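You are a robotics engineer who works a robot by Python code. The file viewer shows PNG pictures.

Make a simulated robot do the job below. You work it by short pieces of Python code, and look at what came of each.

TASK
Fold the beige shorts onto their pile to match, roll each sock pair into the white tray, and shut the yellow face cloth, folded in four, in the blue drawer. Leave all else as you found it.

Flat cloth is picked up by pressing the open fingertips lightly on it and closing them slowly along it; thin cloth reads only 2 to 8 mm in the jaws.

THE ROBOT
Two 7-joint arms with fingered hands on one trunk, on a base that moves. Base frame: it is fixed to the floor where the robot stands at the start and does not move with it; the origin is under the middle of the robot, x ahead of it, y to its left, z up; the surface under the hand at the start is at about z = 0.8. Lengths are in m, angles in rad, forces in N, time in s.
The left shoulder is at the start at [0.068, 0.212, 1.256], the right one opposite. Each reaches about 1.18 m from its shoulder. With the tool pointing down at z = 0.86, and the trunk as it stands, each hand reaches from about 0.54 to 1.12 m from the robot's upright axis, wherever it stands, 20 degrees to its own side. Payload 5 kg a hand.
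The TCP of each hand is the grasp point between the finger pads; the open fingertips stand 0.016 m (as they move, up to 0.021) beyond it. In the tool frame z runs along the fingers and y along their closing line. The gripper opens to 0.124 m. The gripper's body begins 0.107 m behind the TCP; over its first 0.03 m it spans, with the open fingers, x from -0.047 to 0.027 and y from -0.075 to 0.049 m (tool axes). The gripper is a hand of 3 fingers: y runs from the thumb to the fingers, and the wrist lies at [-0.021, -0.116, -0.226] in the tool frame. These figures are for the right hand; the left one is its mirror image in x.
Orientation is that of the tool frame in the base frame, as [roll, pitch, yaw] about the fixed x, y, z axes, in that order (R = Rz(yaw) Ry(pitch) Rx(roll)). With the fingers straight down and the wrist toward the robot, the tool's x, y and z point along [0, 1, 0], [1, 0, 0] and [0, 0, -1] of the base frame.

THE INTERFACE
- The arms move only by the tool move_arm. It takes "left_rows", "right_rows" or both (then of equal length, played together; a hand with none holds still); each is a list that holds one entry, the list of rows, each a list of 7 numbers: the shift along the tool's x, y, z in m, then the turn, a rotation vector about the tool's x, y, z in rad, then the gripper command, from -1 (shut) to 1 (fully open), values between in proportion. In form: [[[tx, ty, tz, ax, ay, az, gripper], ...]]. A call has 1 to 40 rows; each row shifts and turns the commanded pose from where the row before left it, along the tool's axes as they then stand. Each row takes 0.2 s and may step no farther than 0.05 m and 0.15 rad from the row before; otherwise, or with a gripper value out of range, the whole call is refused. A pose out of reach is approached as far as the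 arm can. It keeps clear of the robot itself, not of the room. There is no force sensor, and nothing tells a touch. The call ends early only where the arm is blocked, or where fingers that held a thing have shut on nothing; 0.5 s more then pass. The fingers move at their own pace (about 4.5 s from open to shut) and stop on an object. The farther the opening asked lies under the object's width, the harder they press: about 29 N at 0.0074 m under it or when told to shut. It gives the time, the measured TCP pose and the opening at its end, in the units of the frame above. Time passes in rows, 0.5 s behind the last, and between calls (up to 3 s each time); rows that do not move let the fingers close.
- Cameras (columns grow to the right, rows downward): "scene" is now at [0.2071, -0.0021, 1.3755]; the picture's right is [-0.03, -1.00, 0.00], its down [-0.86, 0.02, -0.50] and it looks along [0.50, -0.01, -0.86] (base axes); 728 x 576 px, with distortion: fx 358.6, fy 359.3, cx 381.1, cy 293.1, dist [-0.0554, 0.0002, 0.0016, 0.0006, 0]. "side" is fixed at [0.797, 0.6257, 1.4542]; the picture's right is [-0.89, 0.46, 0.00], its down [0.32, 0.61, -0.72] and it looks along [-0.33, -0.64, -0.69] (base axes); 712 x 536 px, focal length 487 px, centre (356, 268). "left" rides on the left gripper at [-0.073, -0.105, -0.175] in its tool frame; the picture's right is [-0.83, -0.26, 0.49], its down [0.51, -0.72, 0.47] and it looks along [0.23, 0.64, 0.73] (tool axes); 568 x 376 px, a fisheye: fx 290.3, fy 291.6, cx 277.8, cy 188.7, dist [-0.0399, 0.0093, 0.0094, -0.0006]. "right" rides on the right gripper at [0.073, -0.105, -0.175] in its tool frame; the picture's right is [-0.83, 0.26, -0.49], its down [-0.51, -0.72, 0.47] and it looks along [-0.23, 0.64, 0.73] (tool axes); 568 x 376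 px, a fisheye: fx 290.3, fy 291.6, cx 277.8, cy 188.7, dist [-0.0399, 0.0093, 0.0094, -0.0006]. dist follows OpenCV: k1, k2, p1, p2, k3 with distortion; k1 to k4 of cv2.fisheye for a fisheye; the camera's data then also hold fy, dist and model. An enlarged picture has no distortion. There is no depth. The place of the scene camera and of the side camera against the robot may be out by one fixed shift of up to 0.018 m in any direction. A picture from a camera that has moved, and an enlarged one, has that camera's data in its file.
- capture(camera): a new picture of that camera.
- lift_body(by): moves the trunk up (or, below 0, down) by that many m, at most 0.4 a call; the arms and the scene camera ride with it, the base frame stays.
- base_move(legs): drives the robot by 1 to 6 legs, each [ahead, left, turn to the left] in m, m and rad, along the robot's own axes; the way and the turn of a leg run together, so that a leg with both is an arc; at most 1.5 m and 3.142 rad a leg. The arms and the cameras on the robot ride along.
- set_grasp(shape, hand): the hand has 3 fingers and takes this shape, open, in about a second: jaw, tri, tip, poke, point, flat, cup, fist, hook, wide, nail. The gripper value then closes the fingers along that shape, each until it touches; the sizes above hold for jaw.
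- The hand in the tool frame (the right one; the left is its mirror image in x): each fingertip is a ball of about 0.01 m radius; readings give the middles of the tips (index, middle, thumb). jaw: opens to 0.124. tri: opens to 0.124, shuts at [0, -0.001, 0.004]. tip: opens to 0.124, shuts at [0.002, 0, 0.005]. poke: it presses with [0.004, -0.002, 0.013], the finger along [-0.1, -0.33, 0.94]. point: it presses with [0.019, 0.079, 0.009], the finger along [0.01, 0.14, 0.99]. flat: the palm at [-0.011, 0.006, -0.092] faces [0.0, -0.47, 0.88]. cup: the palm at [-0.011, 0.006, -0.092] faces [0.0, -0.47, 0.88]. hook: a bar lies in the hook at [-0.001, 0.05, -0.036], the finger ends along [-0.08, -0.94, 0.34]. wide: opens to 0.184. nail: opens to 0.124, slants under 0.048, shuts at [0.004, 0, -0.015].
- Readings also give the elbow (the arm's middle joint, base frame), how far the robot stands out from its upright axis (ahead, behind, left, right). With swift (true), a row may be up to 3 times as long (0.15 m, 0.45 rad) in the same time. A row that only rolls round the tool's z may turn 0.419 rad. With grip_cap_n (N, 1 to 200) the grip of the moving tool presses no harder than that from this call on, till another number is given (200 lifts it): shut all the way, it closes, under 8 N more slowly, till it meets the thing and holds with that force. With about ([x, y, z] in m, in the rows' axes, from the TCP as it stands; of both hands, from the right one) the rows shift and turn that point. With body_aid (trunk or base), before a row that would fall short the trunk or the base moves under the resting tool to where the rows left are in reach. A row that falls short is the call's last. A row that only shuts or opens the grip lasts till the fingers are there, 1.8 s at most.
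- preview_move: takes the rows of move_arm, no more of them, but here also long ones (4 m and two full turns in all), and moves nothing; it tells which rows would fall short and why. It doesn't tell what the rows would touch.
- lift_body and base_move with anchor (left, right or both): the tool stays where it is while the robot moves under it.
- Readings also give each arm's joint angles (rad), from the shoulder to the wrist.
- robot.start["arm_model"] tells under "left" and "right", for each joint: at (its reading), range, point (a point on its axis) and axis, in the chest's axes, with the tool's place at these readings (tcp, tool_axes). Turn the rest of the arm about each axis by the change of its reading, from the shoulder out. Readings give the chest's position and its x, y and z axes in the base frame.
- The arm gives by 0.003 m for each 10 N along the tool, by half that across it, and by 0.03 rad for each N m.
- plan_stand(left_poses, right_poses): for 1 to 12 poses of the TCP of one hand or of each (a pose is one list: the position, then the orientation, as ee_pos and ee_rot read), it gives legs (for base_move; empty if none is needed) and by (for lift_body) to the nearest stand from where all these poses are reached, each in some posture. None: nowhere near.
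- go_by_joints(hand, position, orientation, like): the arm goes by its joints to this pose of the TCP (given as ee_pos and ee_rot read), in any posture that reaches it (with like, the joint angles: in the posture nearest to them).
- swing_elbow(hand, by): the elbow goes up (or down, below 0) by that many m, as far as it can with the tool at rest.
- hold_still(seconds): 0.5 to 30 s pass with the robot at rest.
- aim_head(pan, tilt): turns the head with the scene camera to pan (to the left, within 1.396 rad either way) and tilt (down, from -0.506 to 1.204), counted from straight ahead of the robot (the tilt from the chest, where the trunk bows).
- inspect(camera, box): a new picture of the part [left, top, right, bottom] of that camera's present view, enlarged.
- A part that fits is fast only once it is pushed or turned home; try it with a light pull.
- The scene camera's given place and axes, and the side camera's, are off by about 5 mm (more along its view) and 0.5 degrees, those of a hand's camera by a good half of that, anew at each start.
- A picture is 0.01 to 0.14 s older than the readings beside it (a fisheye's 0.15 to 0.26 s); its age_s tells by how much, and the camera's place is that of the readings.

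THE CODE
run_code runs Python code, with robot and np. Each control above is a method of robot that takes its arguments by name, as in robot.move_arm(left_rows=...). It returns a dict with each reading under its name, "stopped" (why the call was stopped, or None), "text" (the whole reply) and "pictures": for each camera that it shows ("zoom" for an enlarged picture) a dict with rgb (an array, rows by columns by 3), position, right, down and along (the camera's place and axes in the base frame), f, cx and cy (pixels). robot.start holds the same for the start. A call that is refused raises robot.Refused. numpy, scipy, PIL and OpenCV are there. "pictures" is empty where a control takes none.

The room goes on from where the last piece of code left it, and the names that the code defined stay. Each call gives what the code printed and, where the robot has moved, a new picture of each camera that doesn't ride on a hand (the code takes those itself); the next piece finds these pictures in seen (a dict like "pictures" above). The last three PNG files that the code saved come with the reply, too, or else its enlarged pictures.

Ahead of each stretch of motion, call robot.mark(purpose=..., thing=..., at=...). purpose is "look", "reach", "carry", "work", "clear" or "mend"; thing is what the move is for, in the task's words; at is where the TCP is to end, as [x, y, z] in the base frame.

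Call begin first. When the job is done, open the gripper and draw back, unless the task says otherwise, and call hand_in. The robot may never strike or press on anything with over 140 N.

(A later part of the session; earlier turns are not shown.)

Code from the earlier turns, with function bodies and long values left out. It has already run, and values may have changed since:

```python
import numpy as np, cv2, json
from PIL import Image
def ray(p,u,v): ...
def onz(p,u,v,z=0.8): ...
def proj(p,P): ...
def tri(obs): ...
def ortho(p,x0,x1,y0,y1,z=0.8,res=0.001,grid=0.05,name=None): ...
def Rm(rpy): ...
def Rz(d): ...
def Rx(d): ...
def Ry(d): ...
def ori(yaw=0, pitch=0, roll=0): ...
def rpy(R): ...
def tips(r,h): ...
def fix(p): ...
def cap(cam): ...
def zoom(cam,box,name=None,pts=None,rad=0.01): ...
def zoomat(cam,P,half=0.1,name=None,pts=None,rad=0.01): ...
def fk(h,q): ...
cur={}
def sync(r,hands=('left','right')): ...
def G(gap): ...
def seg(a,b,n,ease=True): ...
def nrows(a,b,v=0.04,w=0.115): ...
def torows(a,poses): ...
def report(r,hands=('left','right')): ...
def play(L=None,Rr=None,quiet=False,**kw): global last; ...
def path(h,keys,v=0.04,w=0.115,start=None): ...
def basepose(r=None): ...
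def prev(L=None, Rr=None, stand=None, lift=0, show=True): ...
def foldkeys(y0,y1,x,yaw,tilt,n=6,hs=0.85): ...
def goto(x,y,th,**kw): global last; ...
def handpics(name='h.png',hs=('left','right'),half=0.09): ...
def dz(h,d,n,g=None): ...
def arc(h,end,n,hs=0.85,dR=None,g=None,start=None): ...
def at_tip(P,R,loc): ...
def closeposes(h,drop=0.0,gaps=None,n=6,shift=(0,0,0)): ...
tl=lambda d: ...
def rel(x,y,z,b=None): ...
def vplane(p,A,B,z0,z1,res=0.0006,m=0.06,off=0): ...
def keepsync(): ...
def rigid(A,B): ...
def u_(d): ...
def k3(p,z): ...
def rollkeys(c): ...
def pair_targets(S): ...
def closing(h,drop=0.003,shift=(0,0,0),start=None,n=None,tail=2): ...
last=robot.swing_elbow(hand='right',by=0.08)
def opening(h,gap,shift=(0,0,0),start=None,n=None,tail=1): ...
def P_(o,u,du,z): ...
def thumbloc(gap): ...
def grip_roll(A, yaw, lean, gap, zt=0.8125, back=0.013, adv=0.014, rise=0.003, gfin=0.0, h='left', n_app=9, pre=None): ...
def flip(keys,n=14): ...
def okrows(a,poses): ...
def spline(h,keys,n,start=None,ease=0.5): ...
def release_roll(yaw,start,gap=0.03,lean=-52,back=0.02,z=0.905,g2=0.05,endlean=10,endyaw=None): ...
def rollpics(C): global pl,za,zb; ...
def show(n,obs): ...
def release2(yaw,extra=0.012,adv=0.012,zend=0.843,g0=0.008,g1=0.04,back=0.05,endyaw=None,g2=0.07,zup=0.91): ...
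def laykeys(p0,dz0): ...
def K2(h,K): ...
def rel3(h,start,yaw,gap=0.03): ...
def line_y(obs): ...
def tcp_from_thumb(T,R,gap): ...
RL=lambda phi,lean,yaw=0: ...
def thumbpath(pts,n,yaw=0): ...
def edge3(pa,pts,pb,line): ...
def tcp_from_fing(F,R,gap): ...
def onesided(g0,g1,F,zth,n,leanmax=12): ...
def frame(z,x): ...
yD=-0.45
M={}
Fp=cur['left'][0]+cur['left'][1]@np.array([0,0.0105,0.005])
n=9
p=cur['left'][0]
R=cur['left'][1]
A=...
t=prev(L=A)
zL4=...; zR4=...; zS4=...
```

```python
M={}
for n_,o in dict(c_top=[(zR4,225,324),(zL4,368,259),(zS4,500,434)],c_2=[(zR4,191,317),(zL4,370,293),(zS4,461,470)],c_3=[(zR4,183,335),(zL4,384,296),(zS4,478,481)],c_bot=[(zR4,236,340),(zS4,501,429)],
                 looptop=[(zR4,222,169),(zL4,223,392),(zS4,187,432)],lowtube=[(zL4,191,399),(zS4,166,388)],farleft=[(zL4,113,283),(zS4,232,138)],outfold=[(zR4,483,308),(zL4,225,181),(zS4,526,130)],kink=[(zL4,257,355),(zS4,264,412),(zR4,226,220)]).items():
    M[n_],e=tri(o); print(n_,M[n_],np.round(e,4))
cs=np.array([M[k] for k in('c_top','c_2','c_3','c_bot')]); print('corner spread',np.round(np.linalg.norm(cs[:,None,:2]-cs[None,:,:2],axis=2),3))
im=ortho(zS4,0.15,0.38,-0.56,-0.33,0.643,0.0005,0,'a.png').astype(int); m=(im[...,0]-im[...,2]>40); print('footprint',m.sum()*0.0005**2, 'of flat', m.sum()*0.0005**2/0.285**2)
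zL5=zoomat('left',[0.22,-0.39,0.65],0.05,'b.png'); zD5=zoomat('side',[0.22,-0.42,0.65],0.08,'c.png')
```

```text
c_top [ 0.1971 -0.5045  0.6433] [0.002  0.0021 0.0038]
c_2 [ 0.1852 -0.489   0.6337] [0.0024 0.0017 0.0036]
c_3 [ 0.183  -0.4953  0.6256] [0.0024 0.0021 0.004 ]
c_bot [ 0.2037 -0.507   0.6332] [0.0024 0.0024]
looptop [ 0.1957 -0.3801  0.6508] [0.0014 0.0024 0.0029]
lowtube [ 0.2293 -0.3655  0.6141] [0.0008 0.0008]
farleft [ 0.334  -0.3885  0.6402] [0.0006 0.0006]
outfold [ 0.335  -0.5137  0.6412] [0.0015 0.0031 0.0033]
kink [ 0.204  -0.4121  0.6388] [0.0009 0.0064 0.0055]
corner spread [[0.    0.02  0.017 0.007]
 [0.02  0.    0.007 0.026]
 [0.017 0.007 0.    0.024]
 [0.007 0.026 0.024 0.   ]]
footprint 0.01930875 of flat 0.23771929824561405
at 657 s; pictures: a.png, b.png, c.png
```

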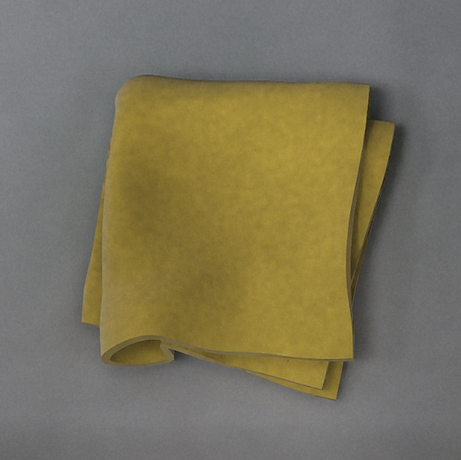

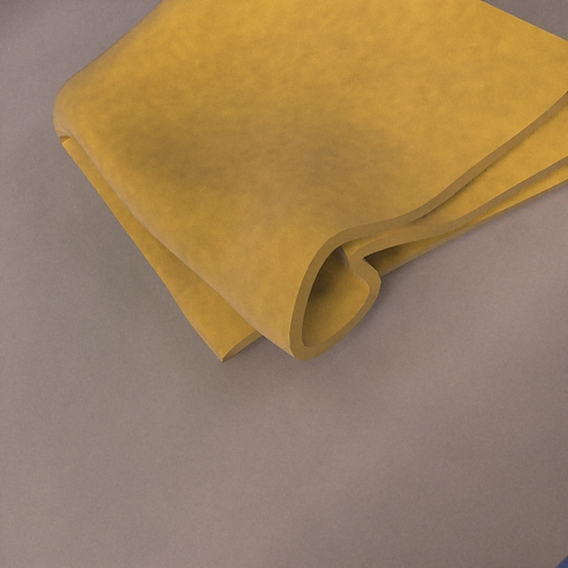

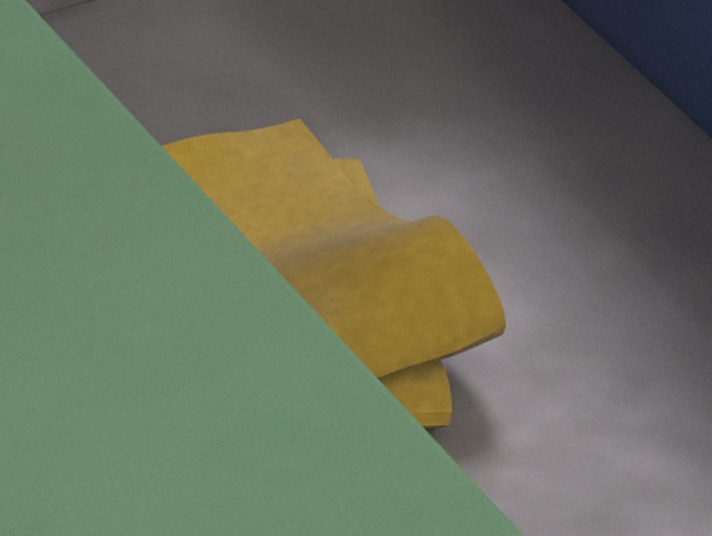

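```python
yS=-0.25; Ra=ori(-25,30)
A=spline('left',[(np.array([0.06,-0.27,0.835]),ori(-23,20),G(0.012)),(np.array([0.005,yS,0.78]),ori(-25,26),-1),(np.array([0.012,yS,0.705]),Ra,-1)],14)
xs=np.concatenate([[0.018,0.024,0.030,0.037,0.047,0.061],np.arange(0.079,0.30,0.0185),[0.298,0.310,0.319,0.326,0.331,0.335,0.339,0.342]]); xs=np.unique(np.round(xs,4))
B=[]
for x in xs:
    s=np.clip((x-0.04)/0.24,0,1); s=s*s*(3-2*s)
    B.append([np.array([x,yS,0.705-0.022*s]),ori(-25+20*s,30+30*s),-1])
print(len(A),len(B),xs)
for a in A:
    g_=(a[2]+1)/2*0.124; th=a[0]+a[1]@thumbloc(g_); fi=a[0]+a[1]@np.array([0,g_/2+0.0105,0.005]); print(np.round(th,3),np.round(fi,3),np.round(a[0]+a[1]@[0.016,0.055,-0.04],3))
t=prev(L=(A+B)[:40])
```

```text
14 26 [0.018  0.024  0.03   0.037  0.047  0.061  0.079  0.0975 0.116  0.1345
 0.153  0.1715 0.19   0.2085 0.227  0.2455 0.264  0.2825 0.298  0.31
 0.319  0.326  0.331  0.335  0.339  0.342 ]
[ 0.125 -0.299  0.831] [ 0.155 -0.311  0.84 ] [ 0.184 -0.304  0.893]
[ 0.11  -0.293  0.831] [ 0.14  -0.304  0.839] [ 0.168 -0.298  0.893]
[ 0.094 -0.285  0.83 ] [ 0.123 -0.296  0.839] [ 0.151 -0.29   0.893]
[ 0.076 -0.277  0.828] [ 0.105 -0.289  0.838] [ 0.132 -0.282  0.893]
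[ 0.059 -0.269  0.827] [ 0.087 -0.281  0.837] [ 0.113 -0.275  0.892]
[ 0.047 -0.264  0.826] [ 0.065 -0.272  0.833] [ 0.095 -0.268  0.89 ]
[ 0.027 -0.257  0.815] [ 0.045 -0.265  0.823] [ 0.074 -0.26   0.881]
[ 0.01  -0.251  0.798] [ 0.027 -0.259  0.806] [ 0.055 -0.254  0.866]
[-0.001 -0.247  0.78 ] [ 0.017 -0.255  0.788] [ 0.043 -0.25   0.848]
[-0.002 -0.247  0.762] [ 0.016 -0.255  0.771] [ 0.04  -0.249  0.831]
[-0.001 -0.247  0.743] [ 0.016 -0.255  0.753] [ 0.04  -0.248  0.813]
[ 0.001 -0.247  0.725] [ 0.017 -0.255  0.735] [ 0.04  -0.248  0.796]
[ 0.003 -0.247  0.709] [ 0.02  -0.255  0.719] [ 0.042 -0.247  0.78 ]
[ 0.006 -0.247  0.696] [ 0.023 -0.255  0.706] [ 0.044 -0.247  0.767]
every row is in reach
at 657 s; pictures: scene, side
```

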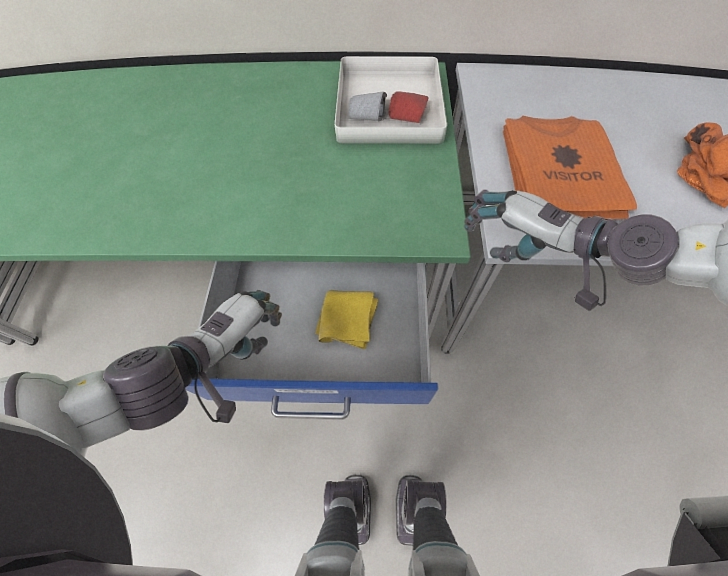

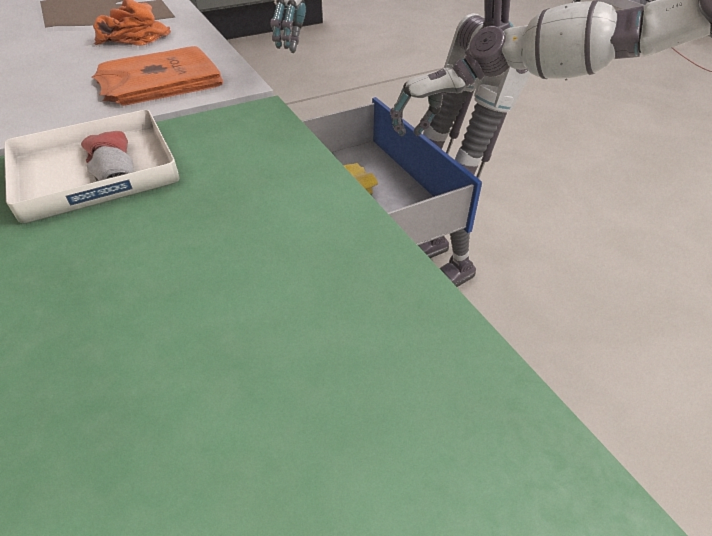

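```python
robot.mark(purpose='work',thing='blue drawer',at=[0.341,yS,0.683])
B[-1][0][0]=0.341
r=play(L=A+B); print(tips(last,'left'))
zL4=zoomat('left',[0.34,-0.33,0.69],0.13,'a.png'); zR4=zoomat('right',[0.35,-0.55,0.72],0.15,'b.png'); zS4=zoomat('scene',[0.33,-0.39,0.70],0.14,'c.png')
```

```text
t 665.4 stopped None base [-0.2185, -0.5545, 0.007] chest [-0.2207, -0.5496, 1.3705]
left pos [ 0.3412 -0.2505  0.6836] err mm [ 0.2 -0.5  0.6] rot [-0.001 -0.005  0.   ] gap 0.0 tipz [0.6862 0.6847 0.6749] elbow [-0.2309, -0.0732, 0.968] q [0.037, 0.63, -0.6, 1.421, -2.124, -0.798, 2.721]
[[ 0.3482 -0.2602  0.6862]
 [ 0.3483 -0.2357  0.6847]
 [ 0.3398 -0.25    0.6749]]
at 665 s; pictures: scene, side, a.png, b.png, c.png
```

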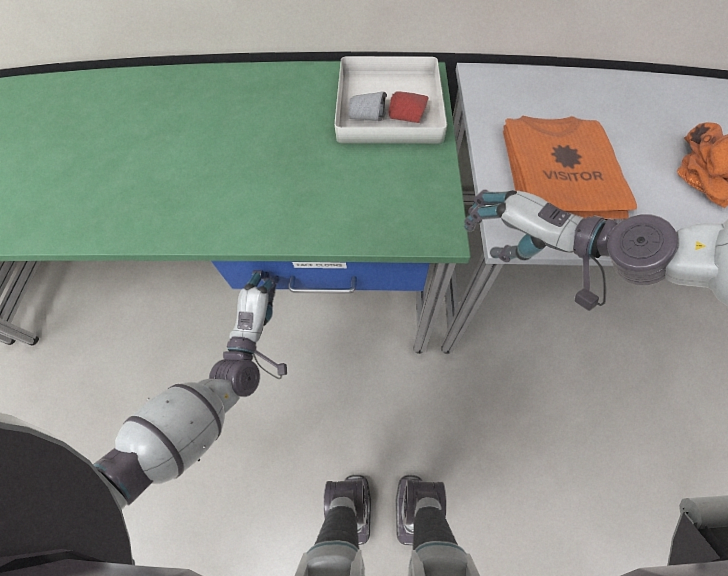

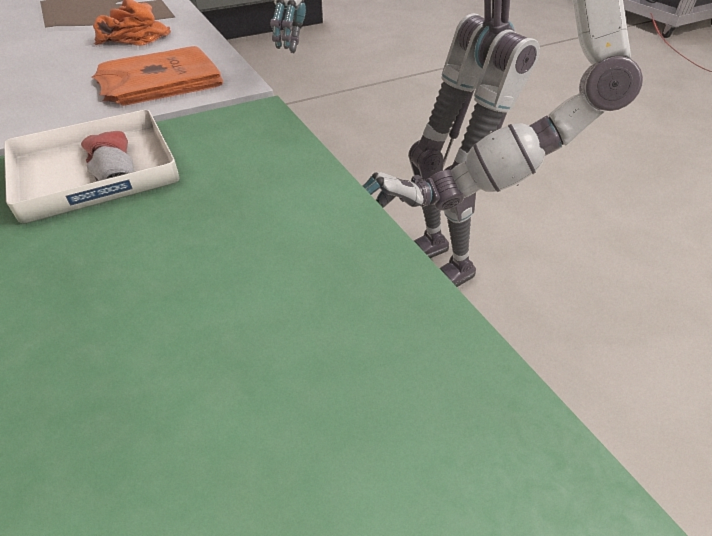

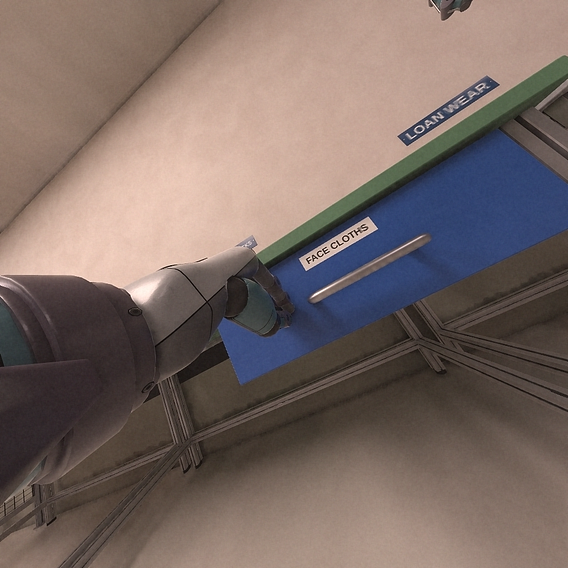

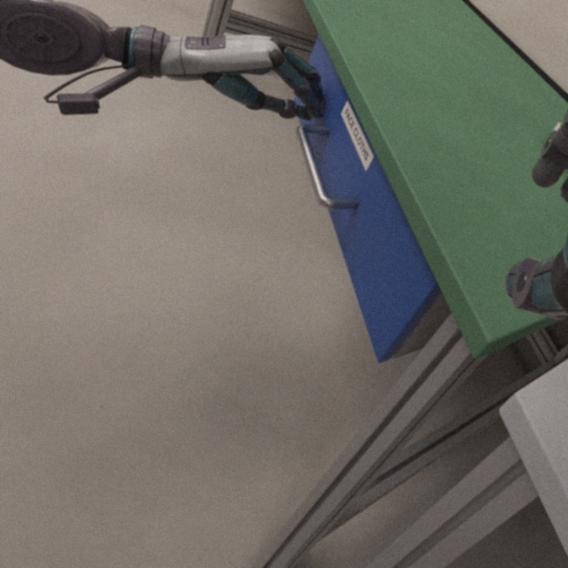

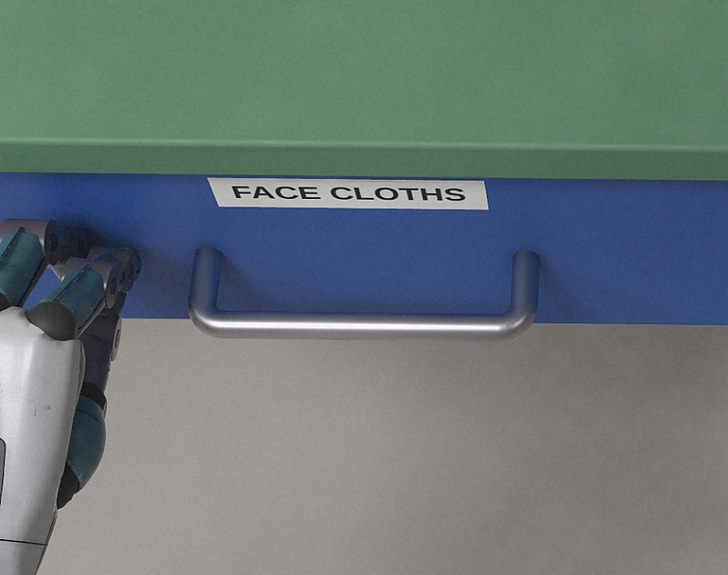

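```python
print('bar',onz(zS4,360,324,0.678),'(shut was x=0.3226)')
R=cur['left'][1]
for x in (0.347,0.351):
    r=play(L=[[np.array([x-0.003,yS,0.683]),R,-1],[np.array([x,yS,0.683]),R,-1]]); print(tips(last,'left'))
    if r['left_ee_pos'][0]-x<-0.0012: break
zS4=zoomat('scene',[0.33,-0.39,0.70],0.14,'c.png')
```

```text
bar [ 0.3231 -0.3833  0.678 ] (shut was x=0.3226)
t 666.0 stopped None base [-0.2187, -0.5545, 0.007] chest [-0.2221, -0.5497, 1.37]
left pos [ 0.3427 -0.2507  0.6845] err mm [-4.3 -0.7  1.5] rot [-0.002 -0.006  0.   ] gap 0.0 tipz [0.687  0.6845 0.675 ] elbow [-0.229, -0.0729, 0.9682] q [0.042, 0.628, -0.602, 1.417, -2.124, -0.798, 2.723]
[[ 0.3489 -0.2603  0.687 ]
 [ 0.3488 -0.2355  0.6845]
 [ 0.3412 -0.2495  0.675 ]]
at 666 s; pictures: scene, side, c.png
```

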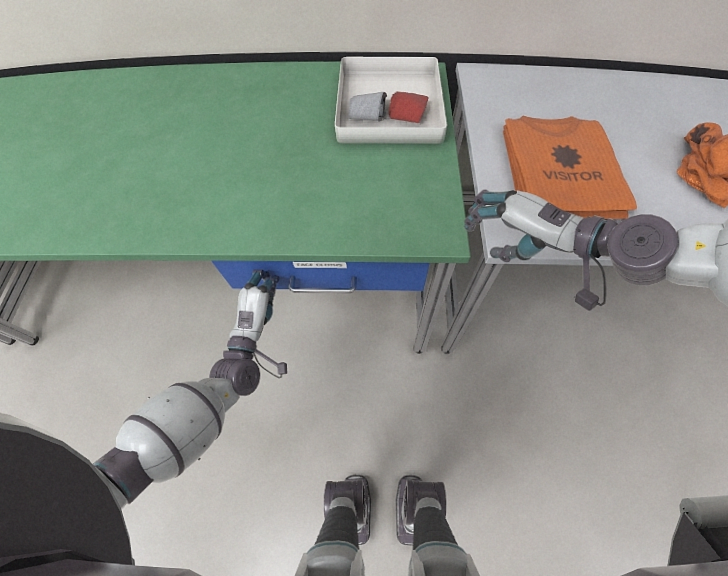

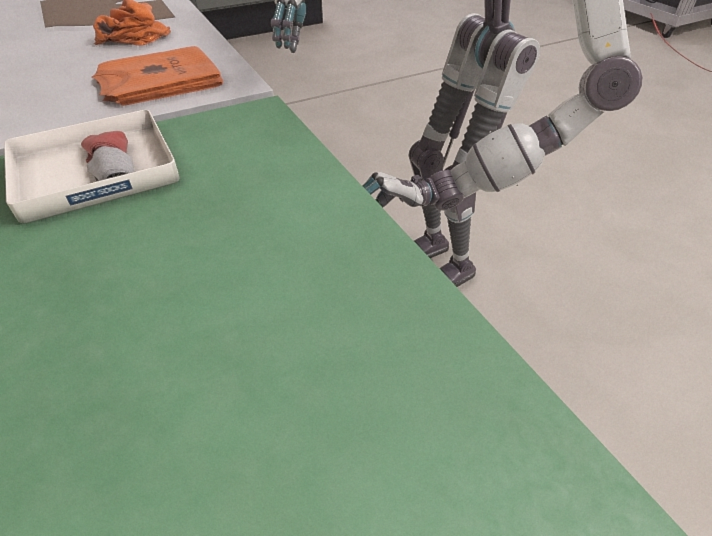

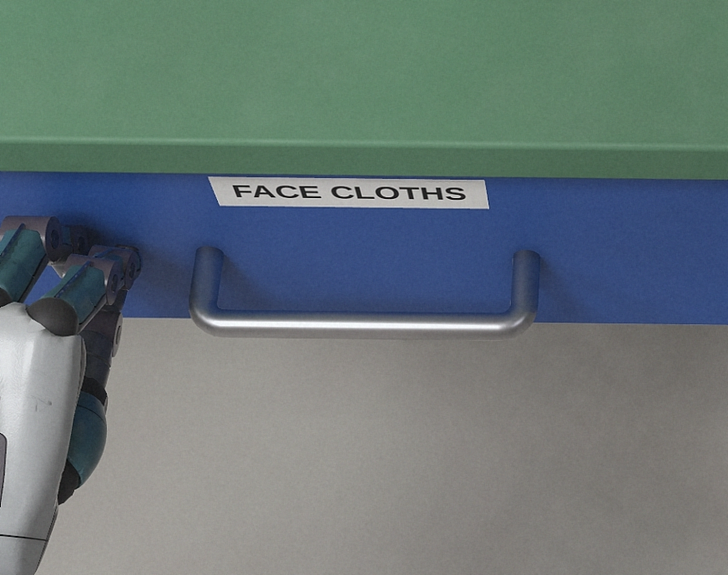

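```python
robot.mark(purpose='clear',thing='blue drawer',at=[0.21,-0.16,0.92])
AL=spline('left',[(np.array([0.29,yS,0.685]),R,-1),(np.array([0.23,-0.22,0.76]),ori(-10,45),1),(np.array([0.21,-0.16,0.92]),ori(-15,20),1)],22)
AL=[[a[0],a[1],(-1 if i<3 else 1)] for i,a in enumerate(AL)]
AR=spline('right',[(np.array([0.24,-0.78,0.96]),ori(35,20),1)],22)
t=prev(L=AL,Rr=AR)
if t.startswith('every'):
    play(L=AL,Rr=AR)
zS4=zoomat('scene',[0.33,-0.39,0.70],0.14); print('bar',onz(zS4,360,324,0.678))
zT=zoomat('scene',[0.87,-0.55,0.82],0.2,'a.png')
pr=cap('right'); pl=cap('left'); Image.fromarray(np.hstack([pl['rgb'],pr['rgb']])).resize((1704,564)).save('b.png'); Image.fromarray(zS4['rgb']).save('c.png')
```

```text
every row is in reach
t 670.8 stopped None base [-0.2185, -0.5545, 0.007] chest [-0.221, -0.5499, 1.3701]
left pos [ 0.2095 -0.1614  0.9207] err mm [-0.5 -1.4  0.7] rot [-0.002 -0.007  0.005] gap 0.1228 tipz [0.9394 0.9407 0.8933] elbow [-0.2659, 0.1359, 1.3231] q [-1.182, 1.384, 0.599, 2.313, -0.326, -0.408, 1.539]
right pos [ 0.24   -0.7806  0.9594] err mm [ 0.  -0.6 -0.6] rot [ 0.002 -0.003  0.003] gap 0.1192 tipz [0.9793 0.9796 0.9326] elbow [-0.116, -1.233, 1.337] q [1.623, 1.459, -2.14, 2.386, -0.126, -0.415, 1.367]
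bar [ 0.3232 -0.3835  0.678 ]
at 671 s; pictures: scene, side, a.png, b.png, c.png
```

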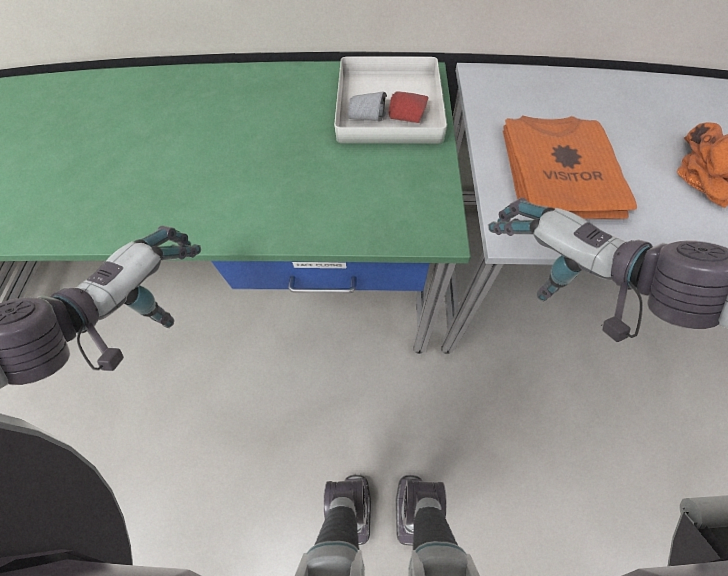

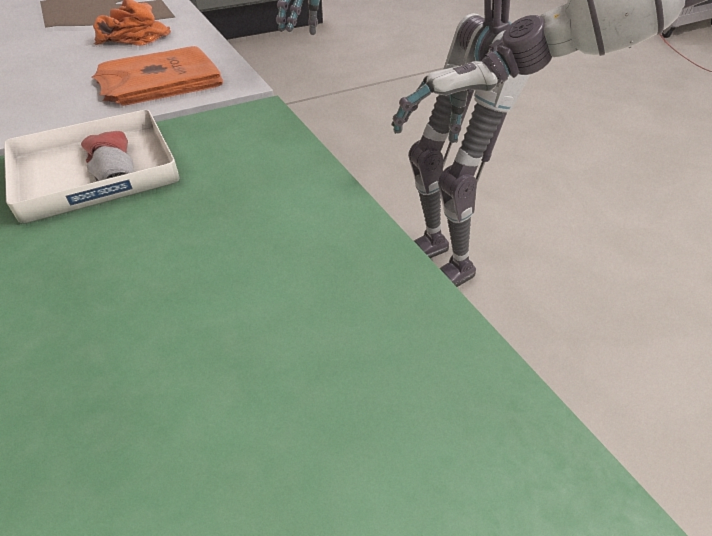

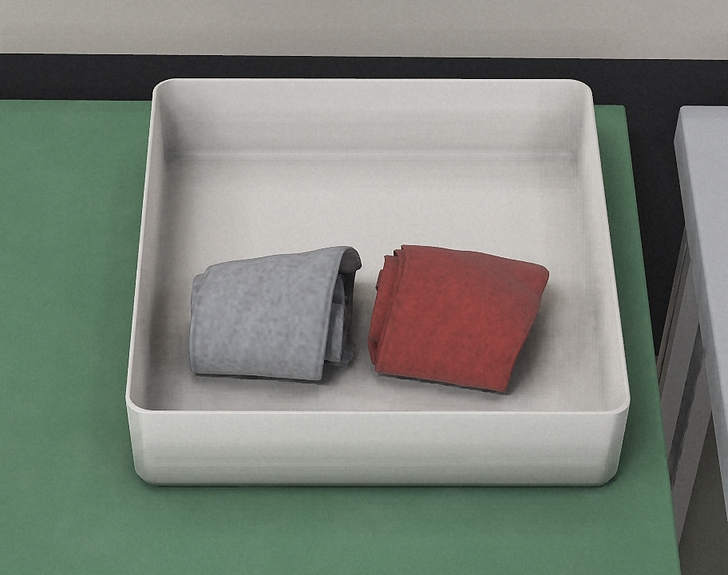

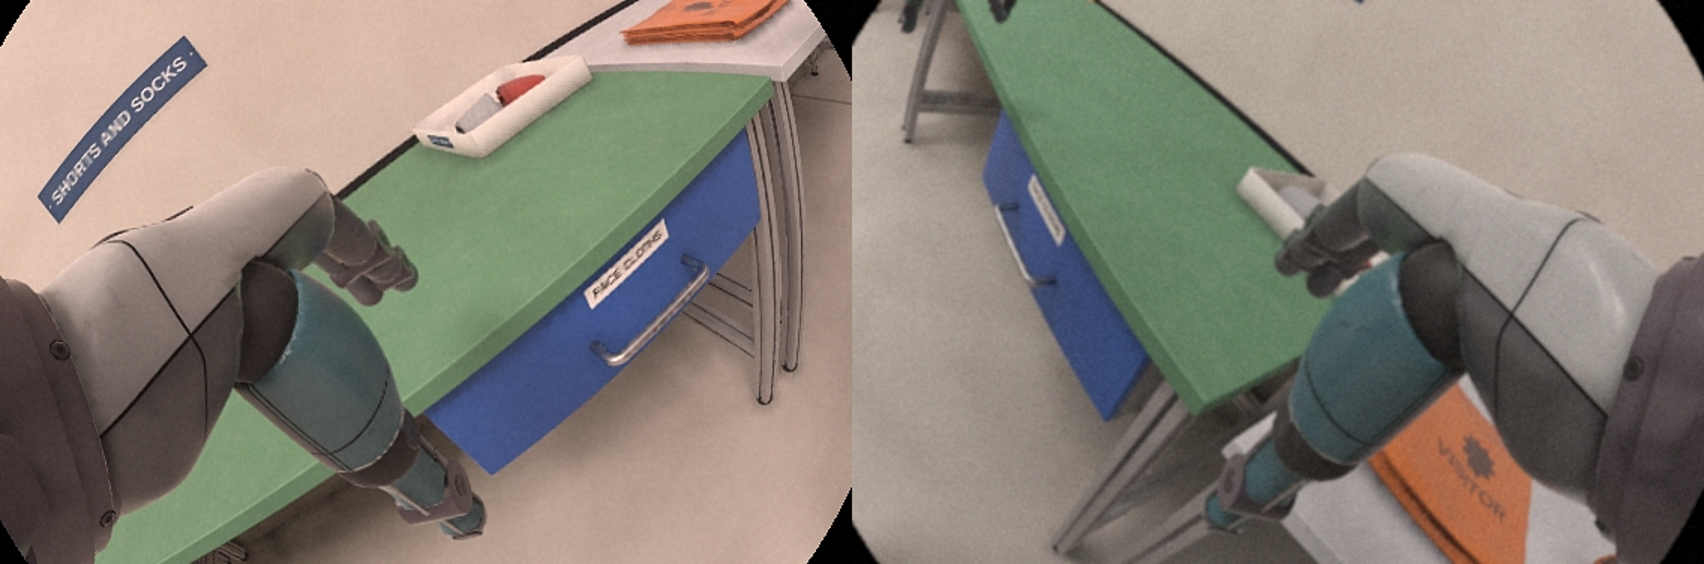

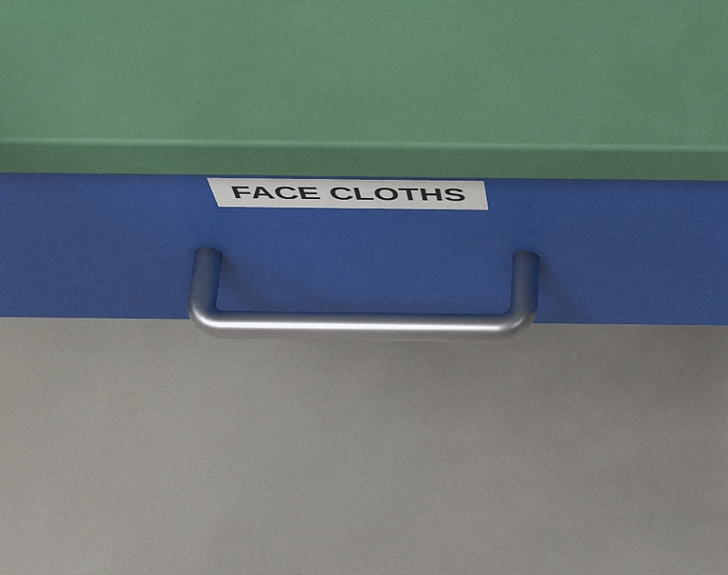

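Request:
hand_in()

```text
Handed in.
```

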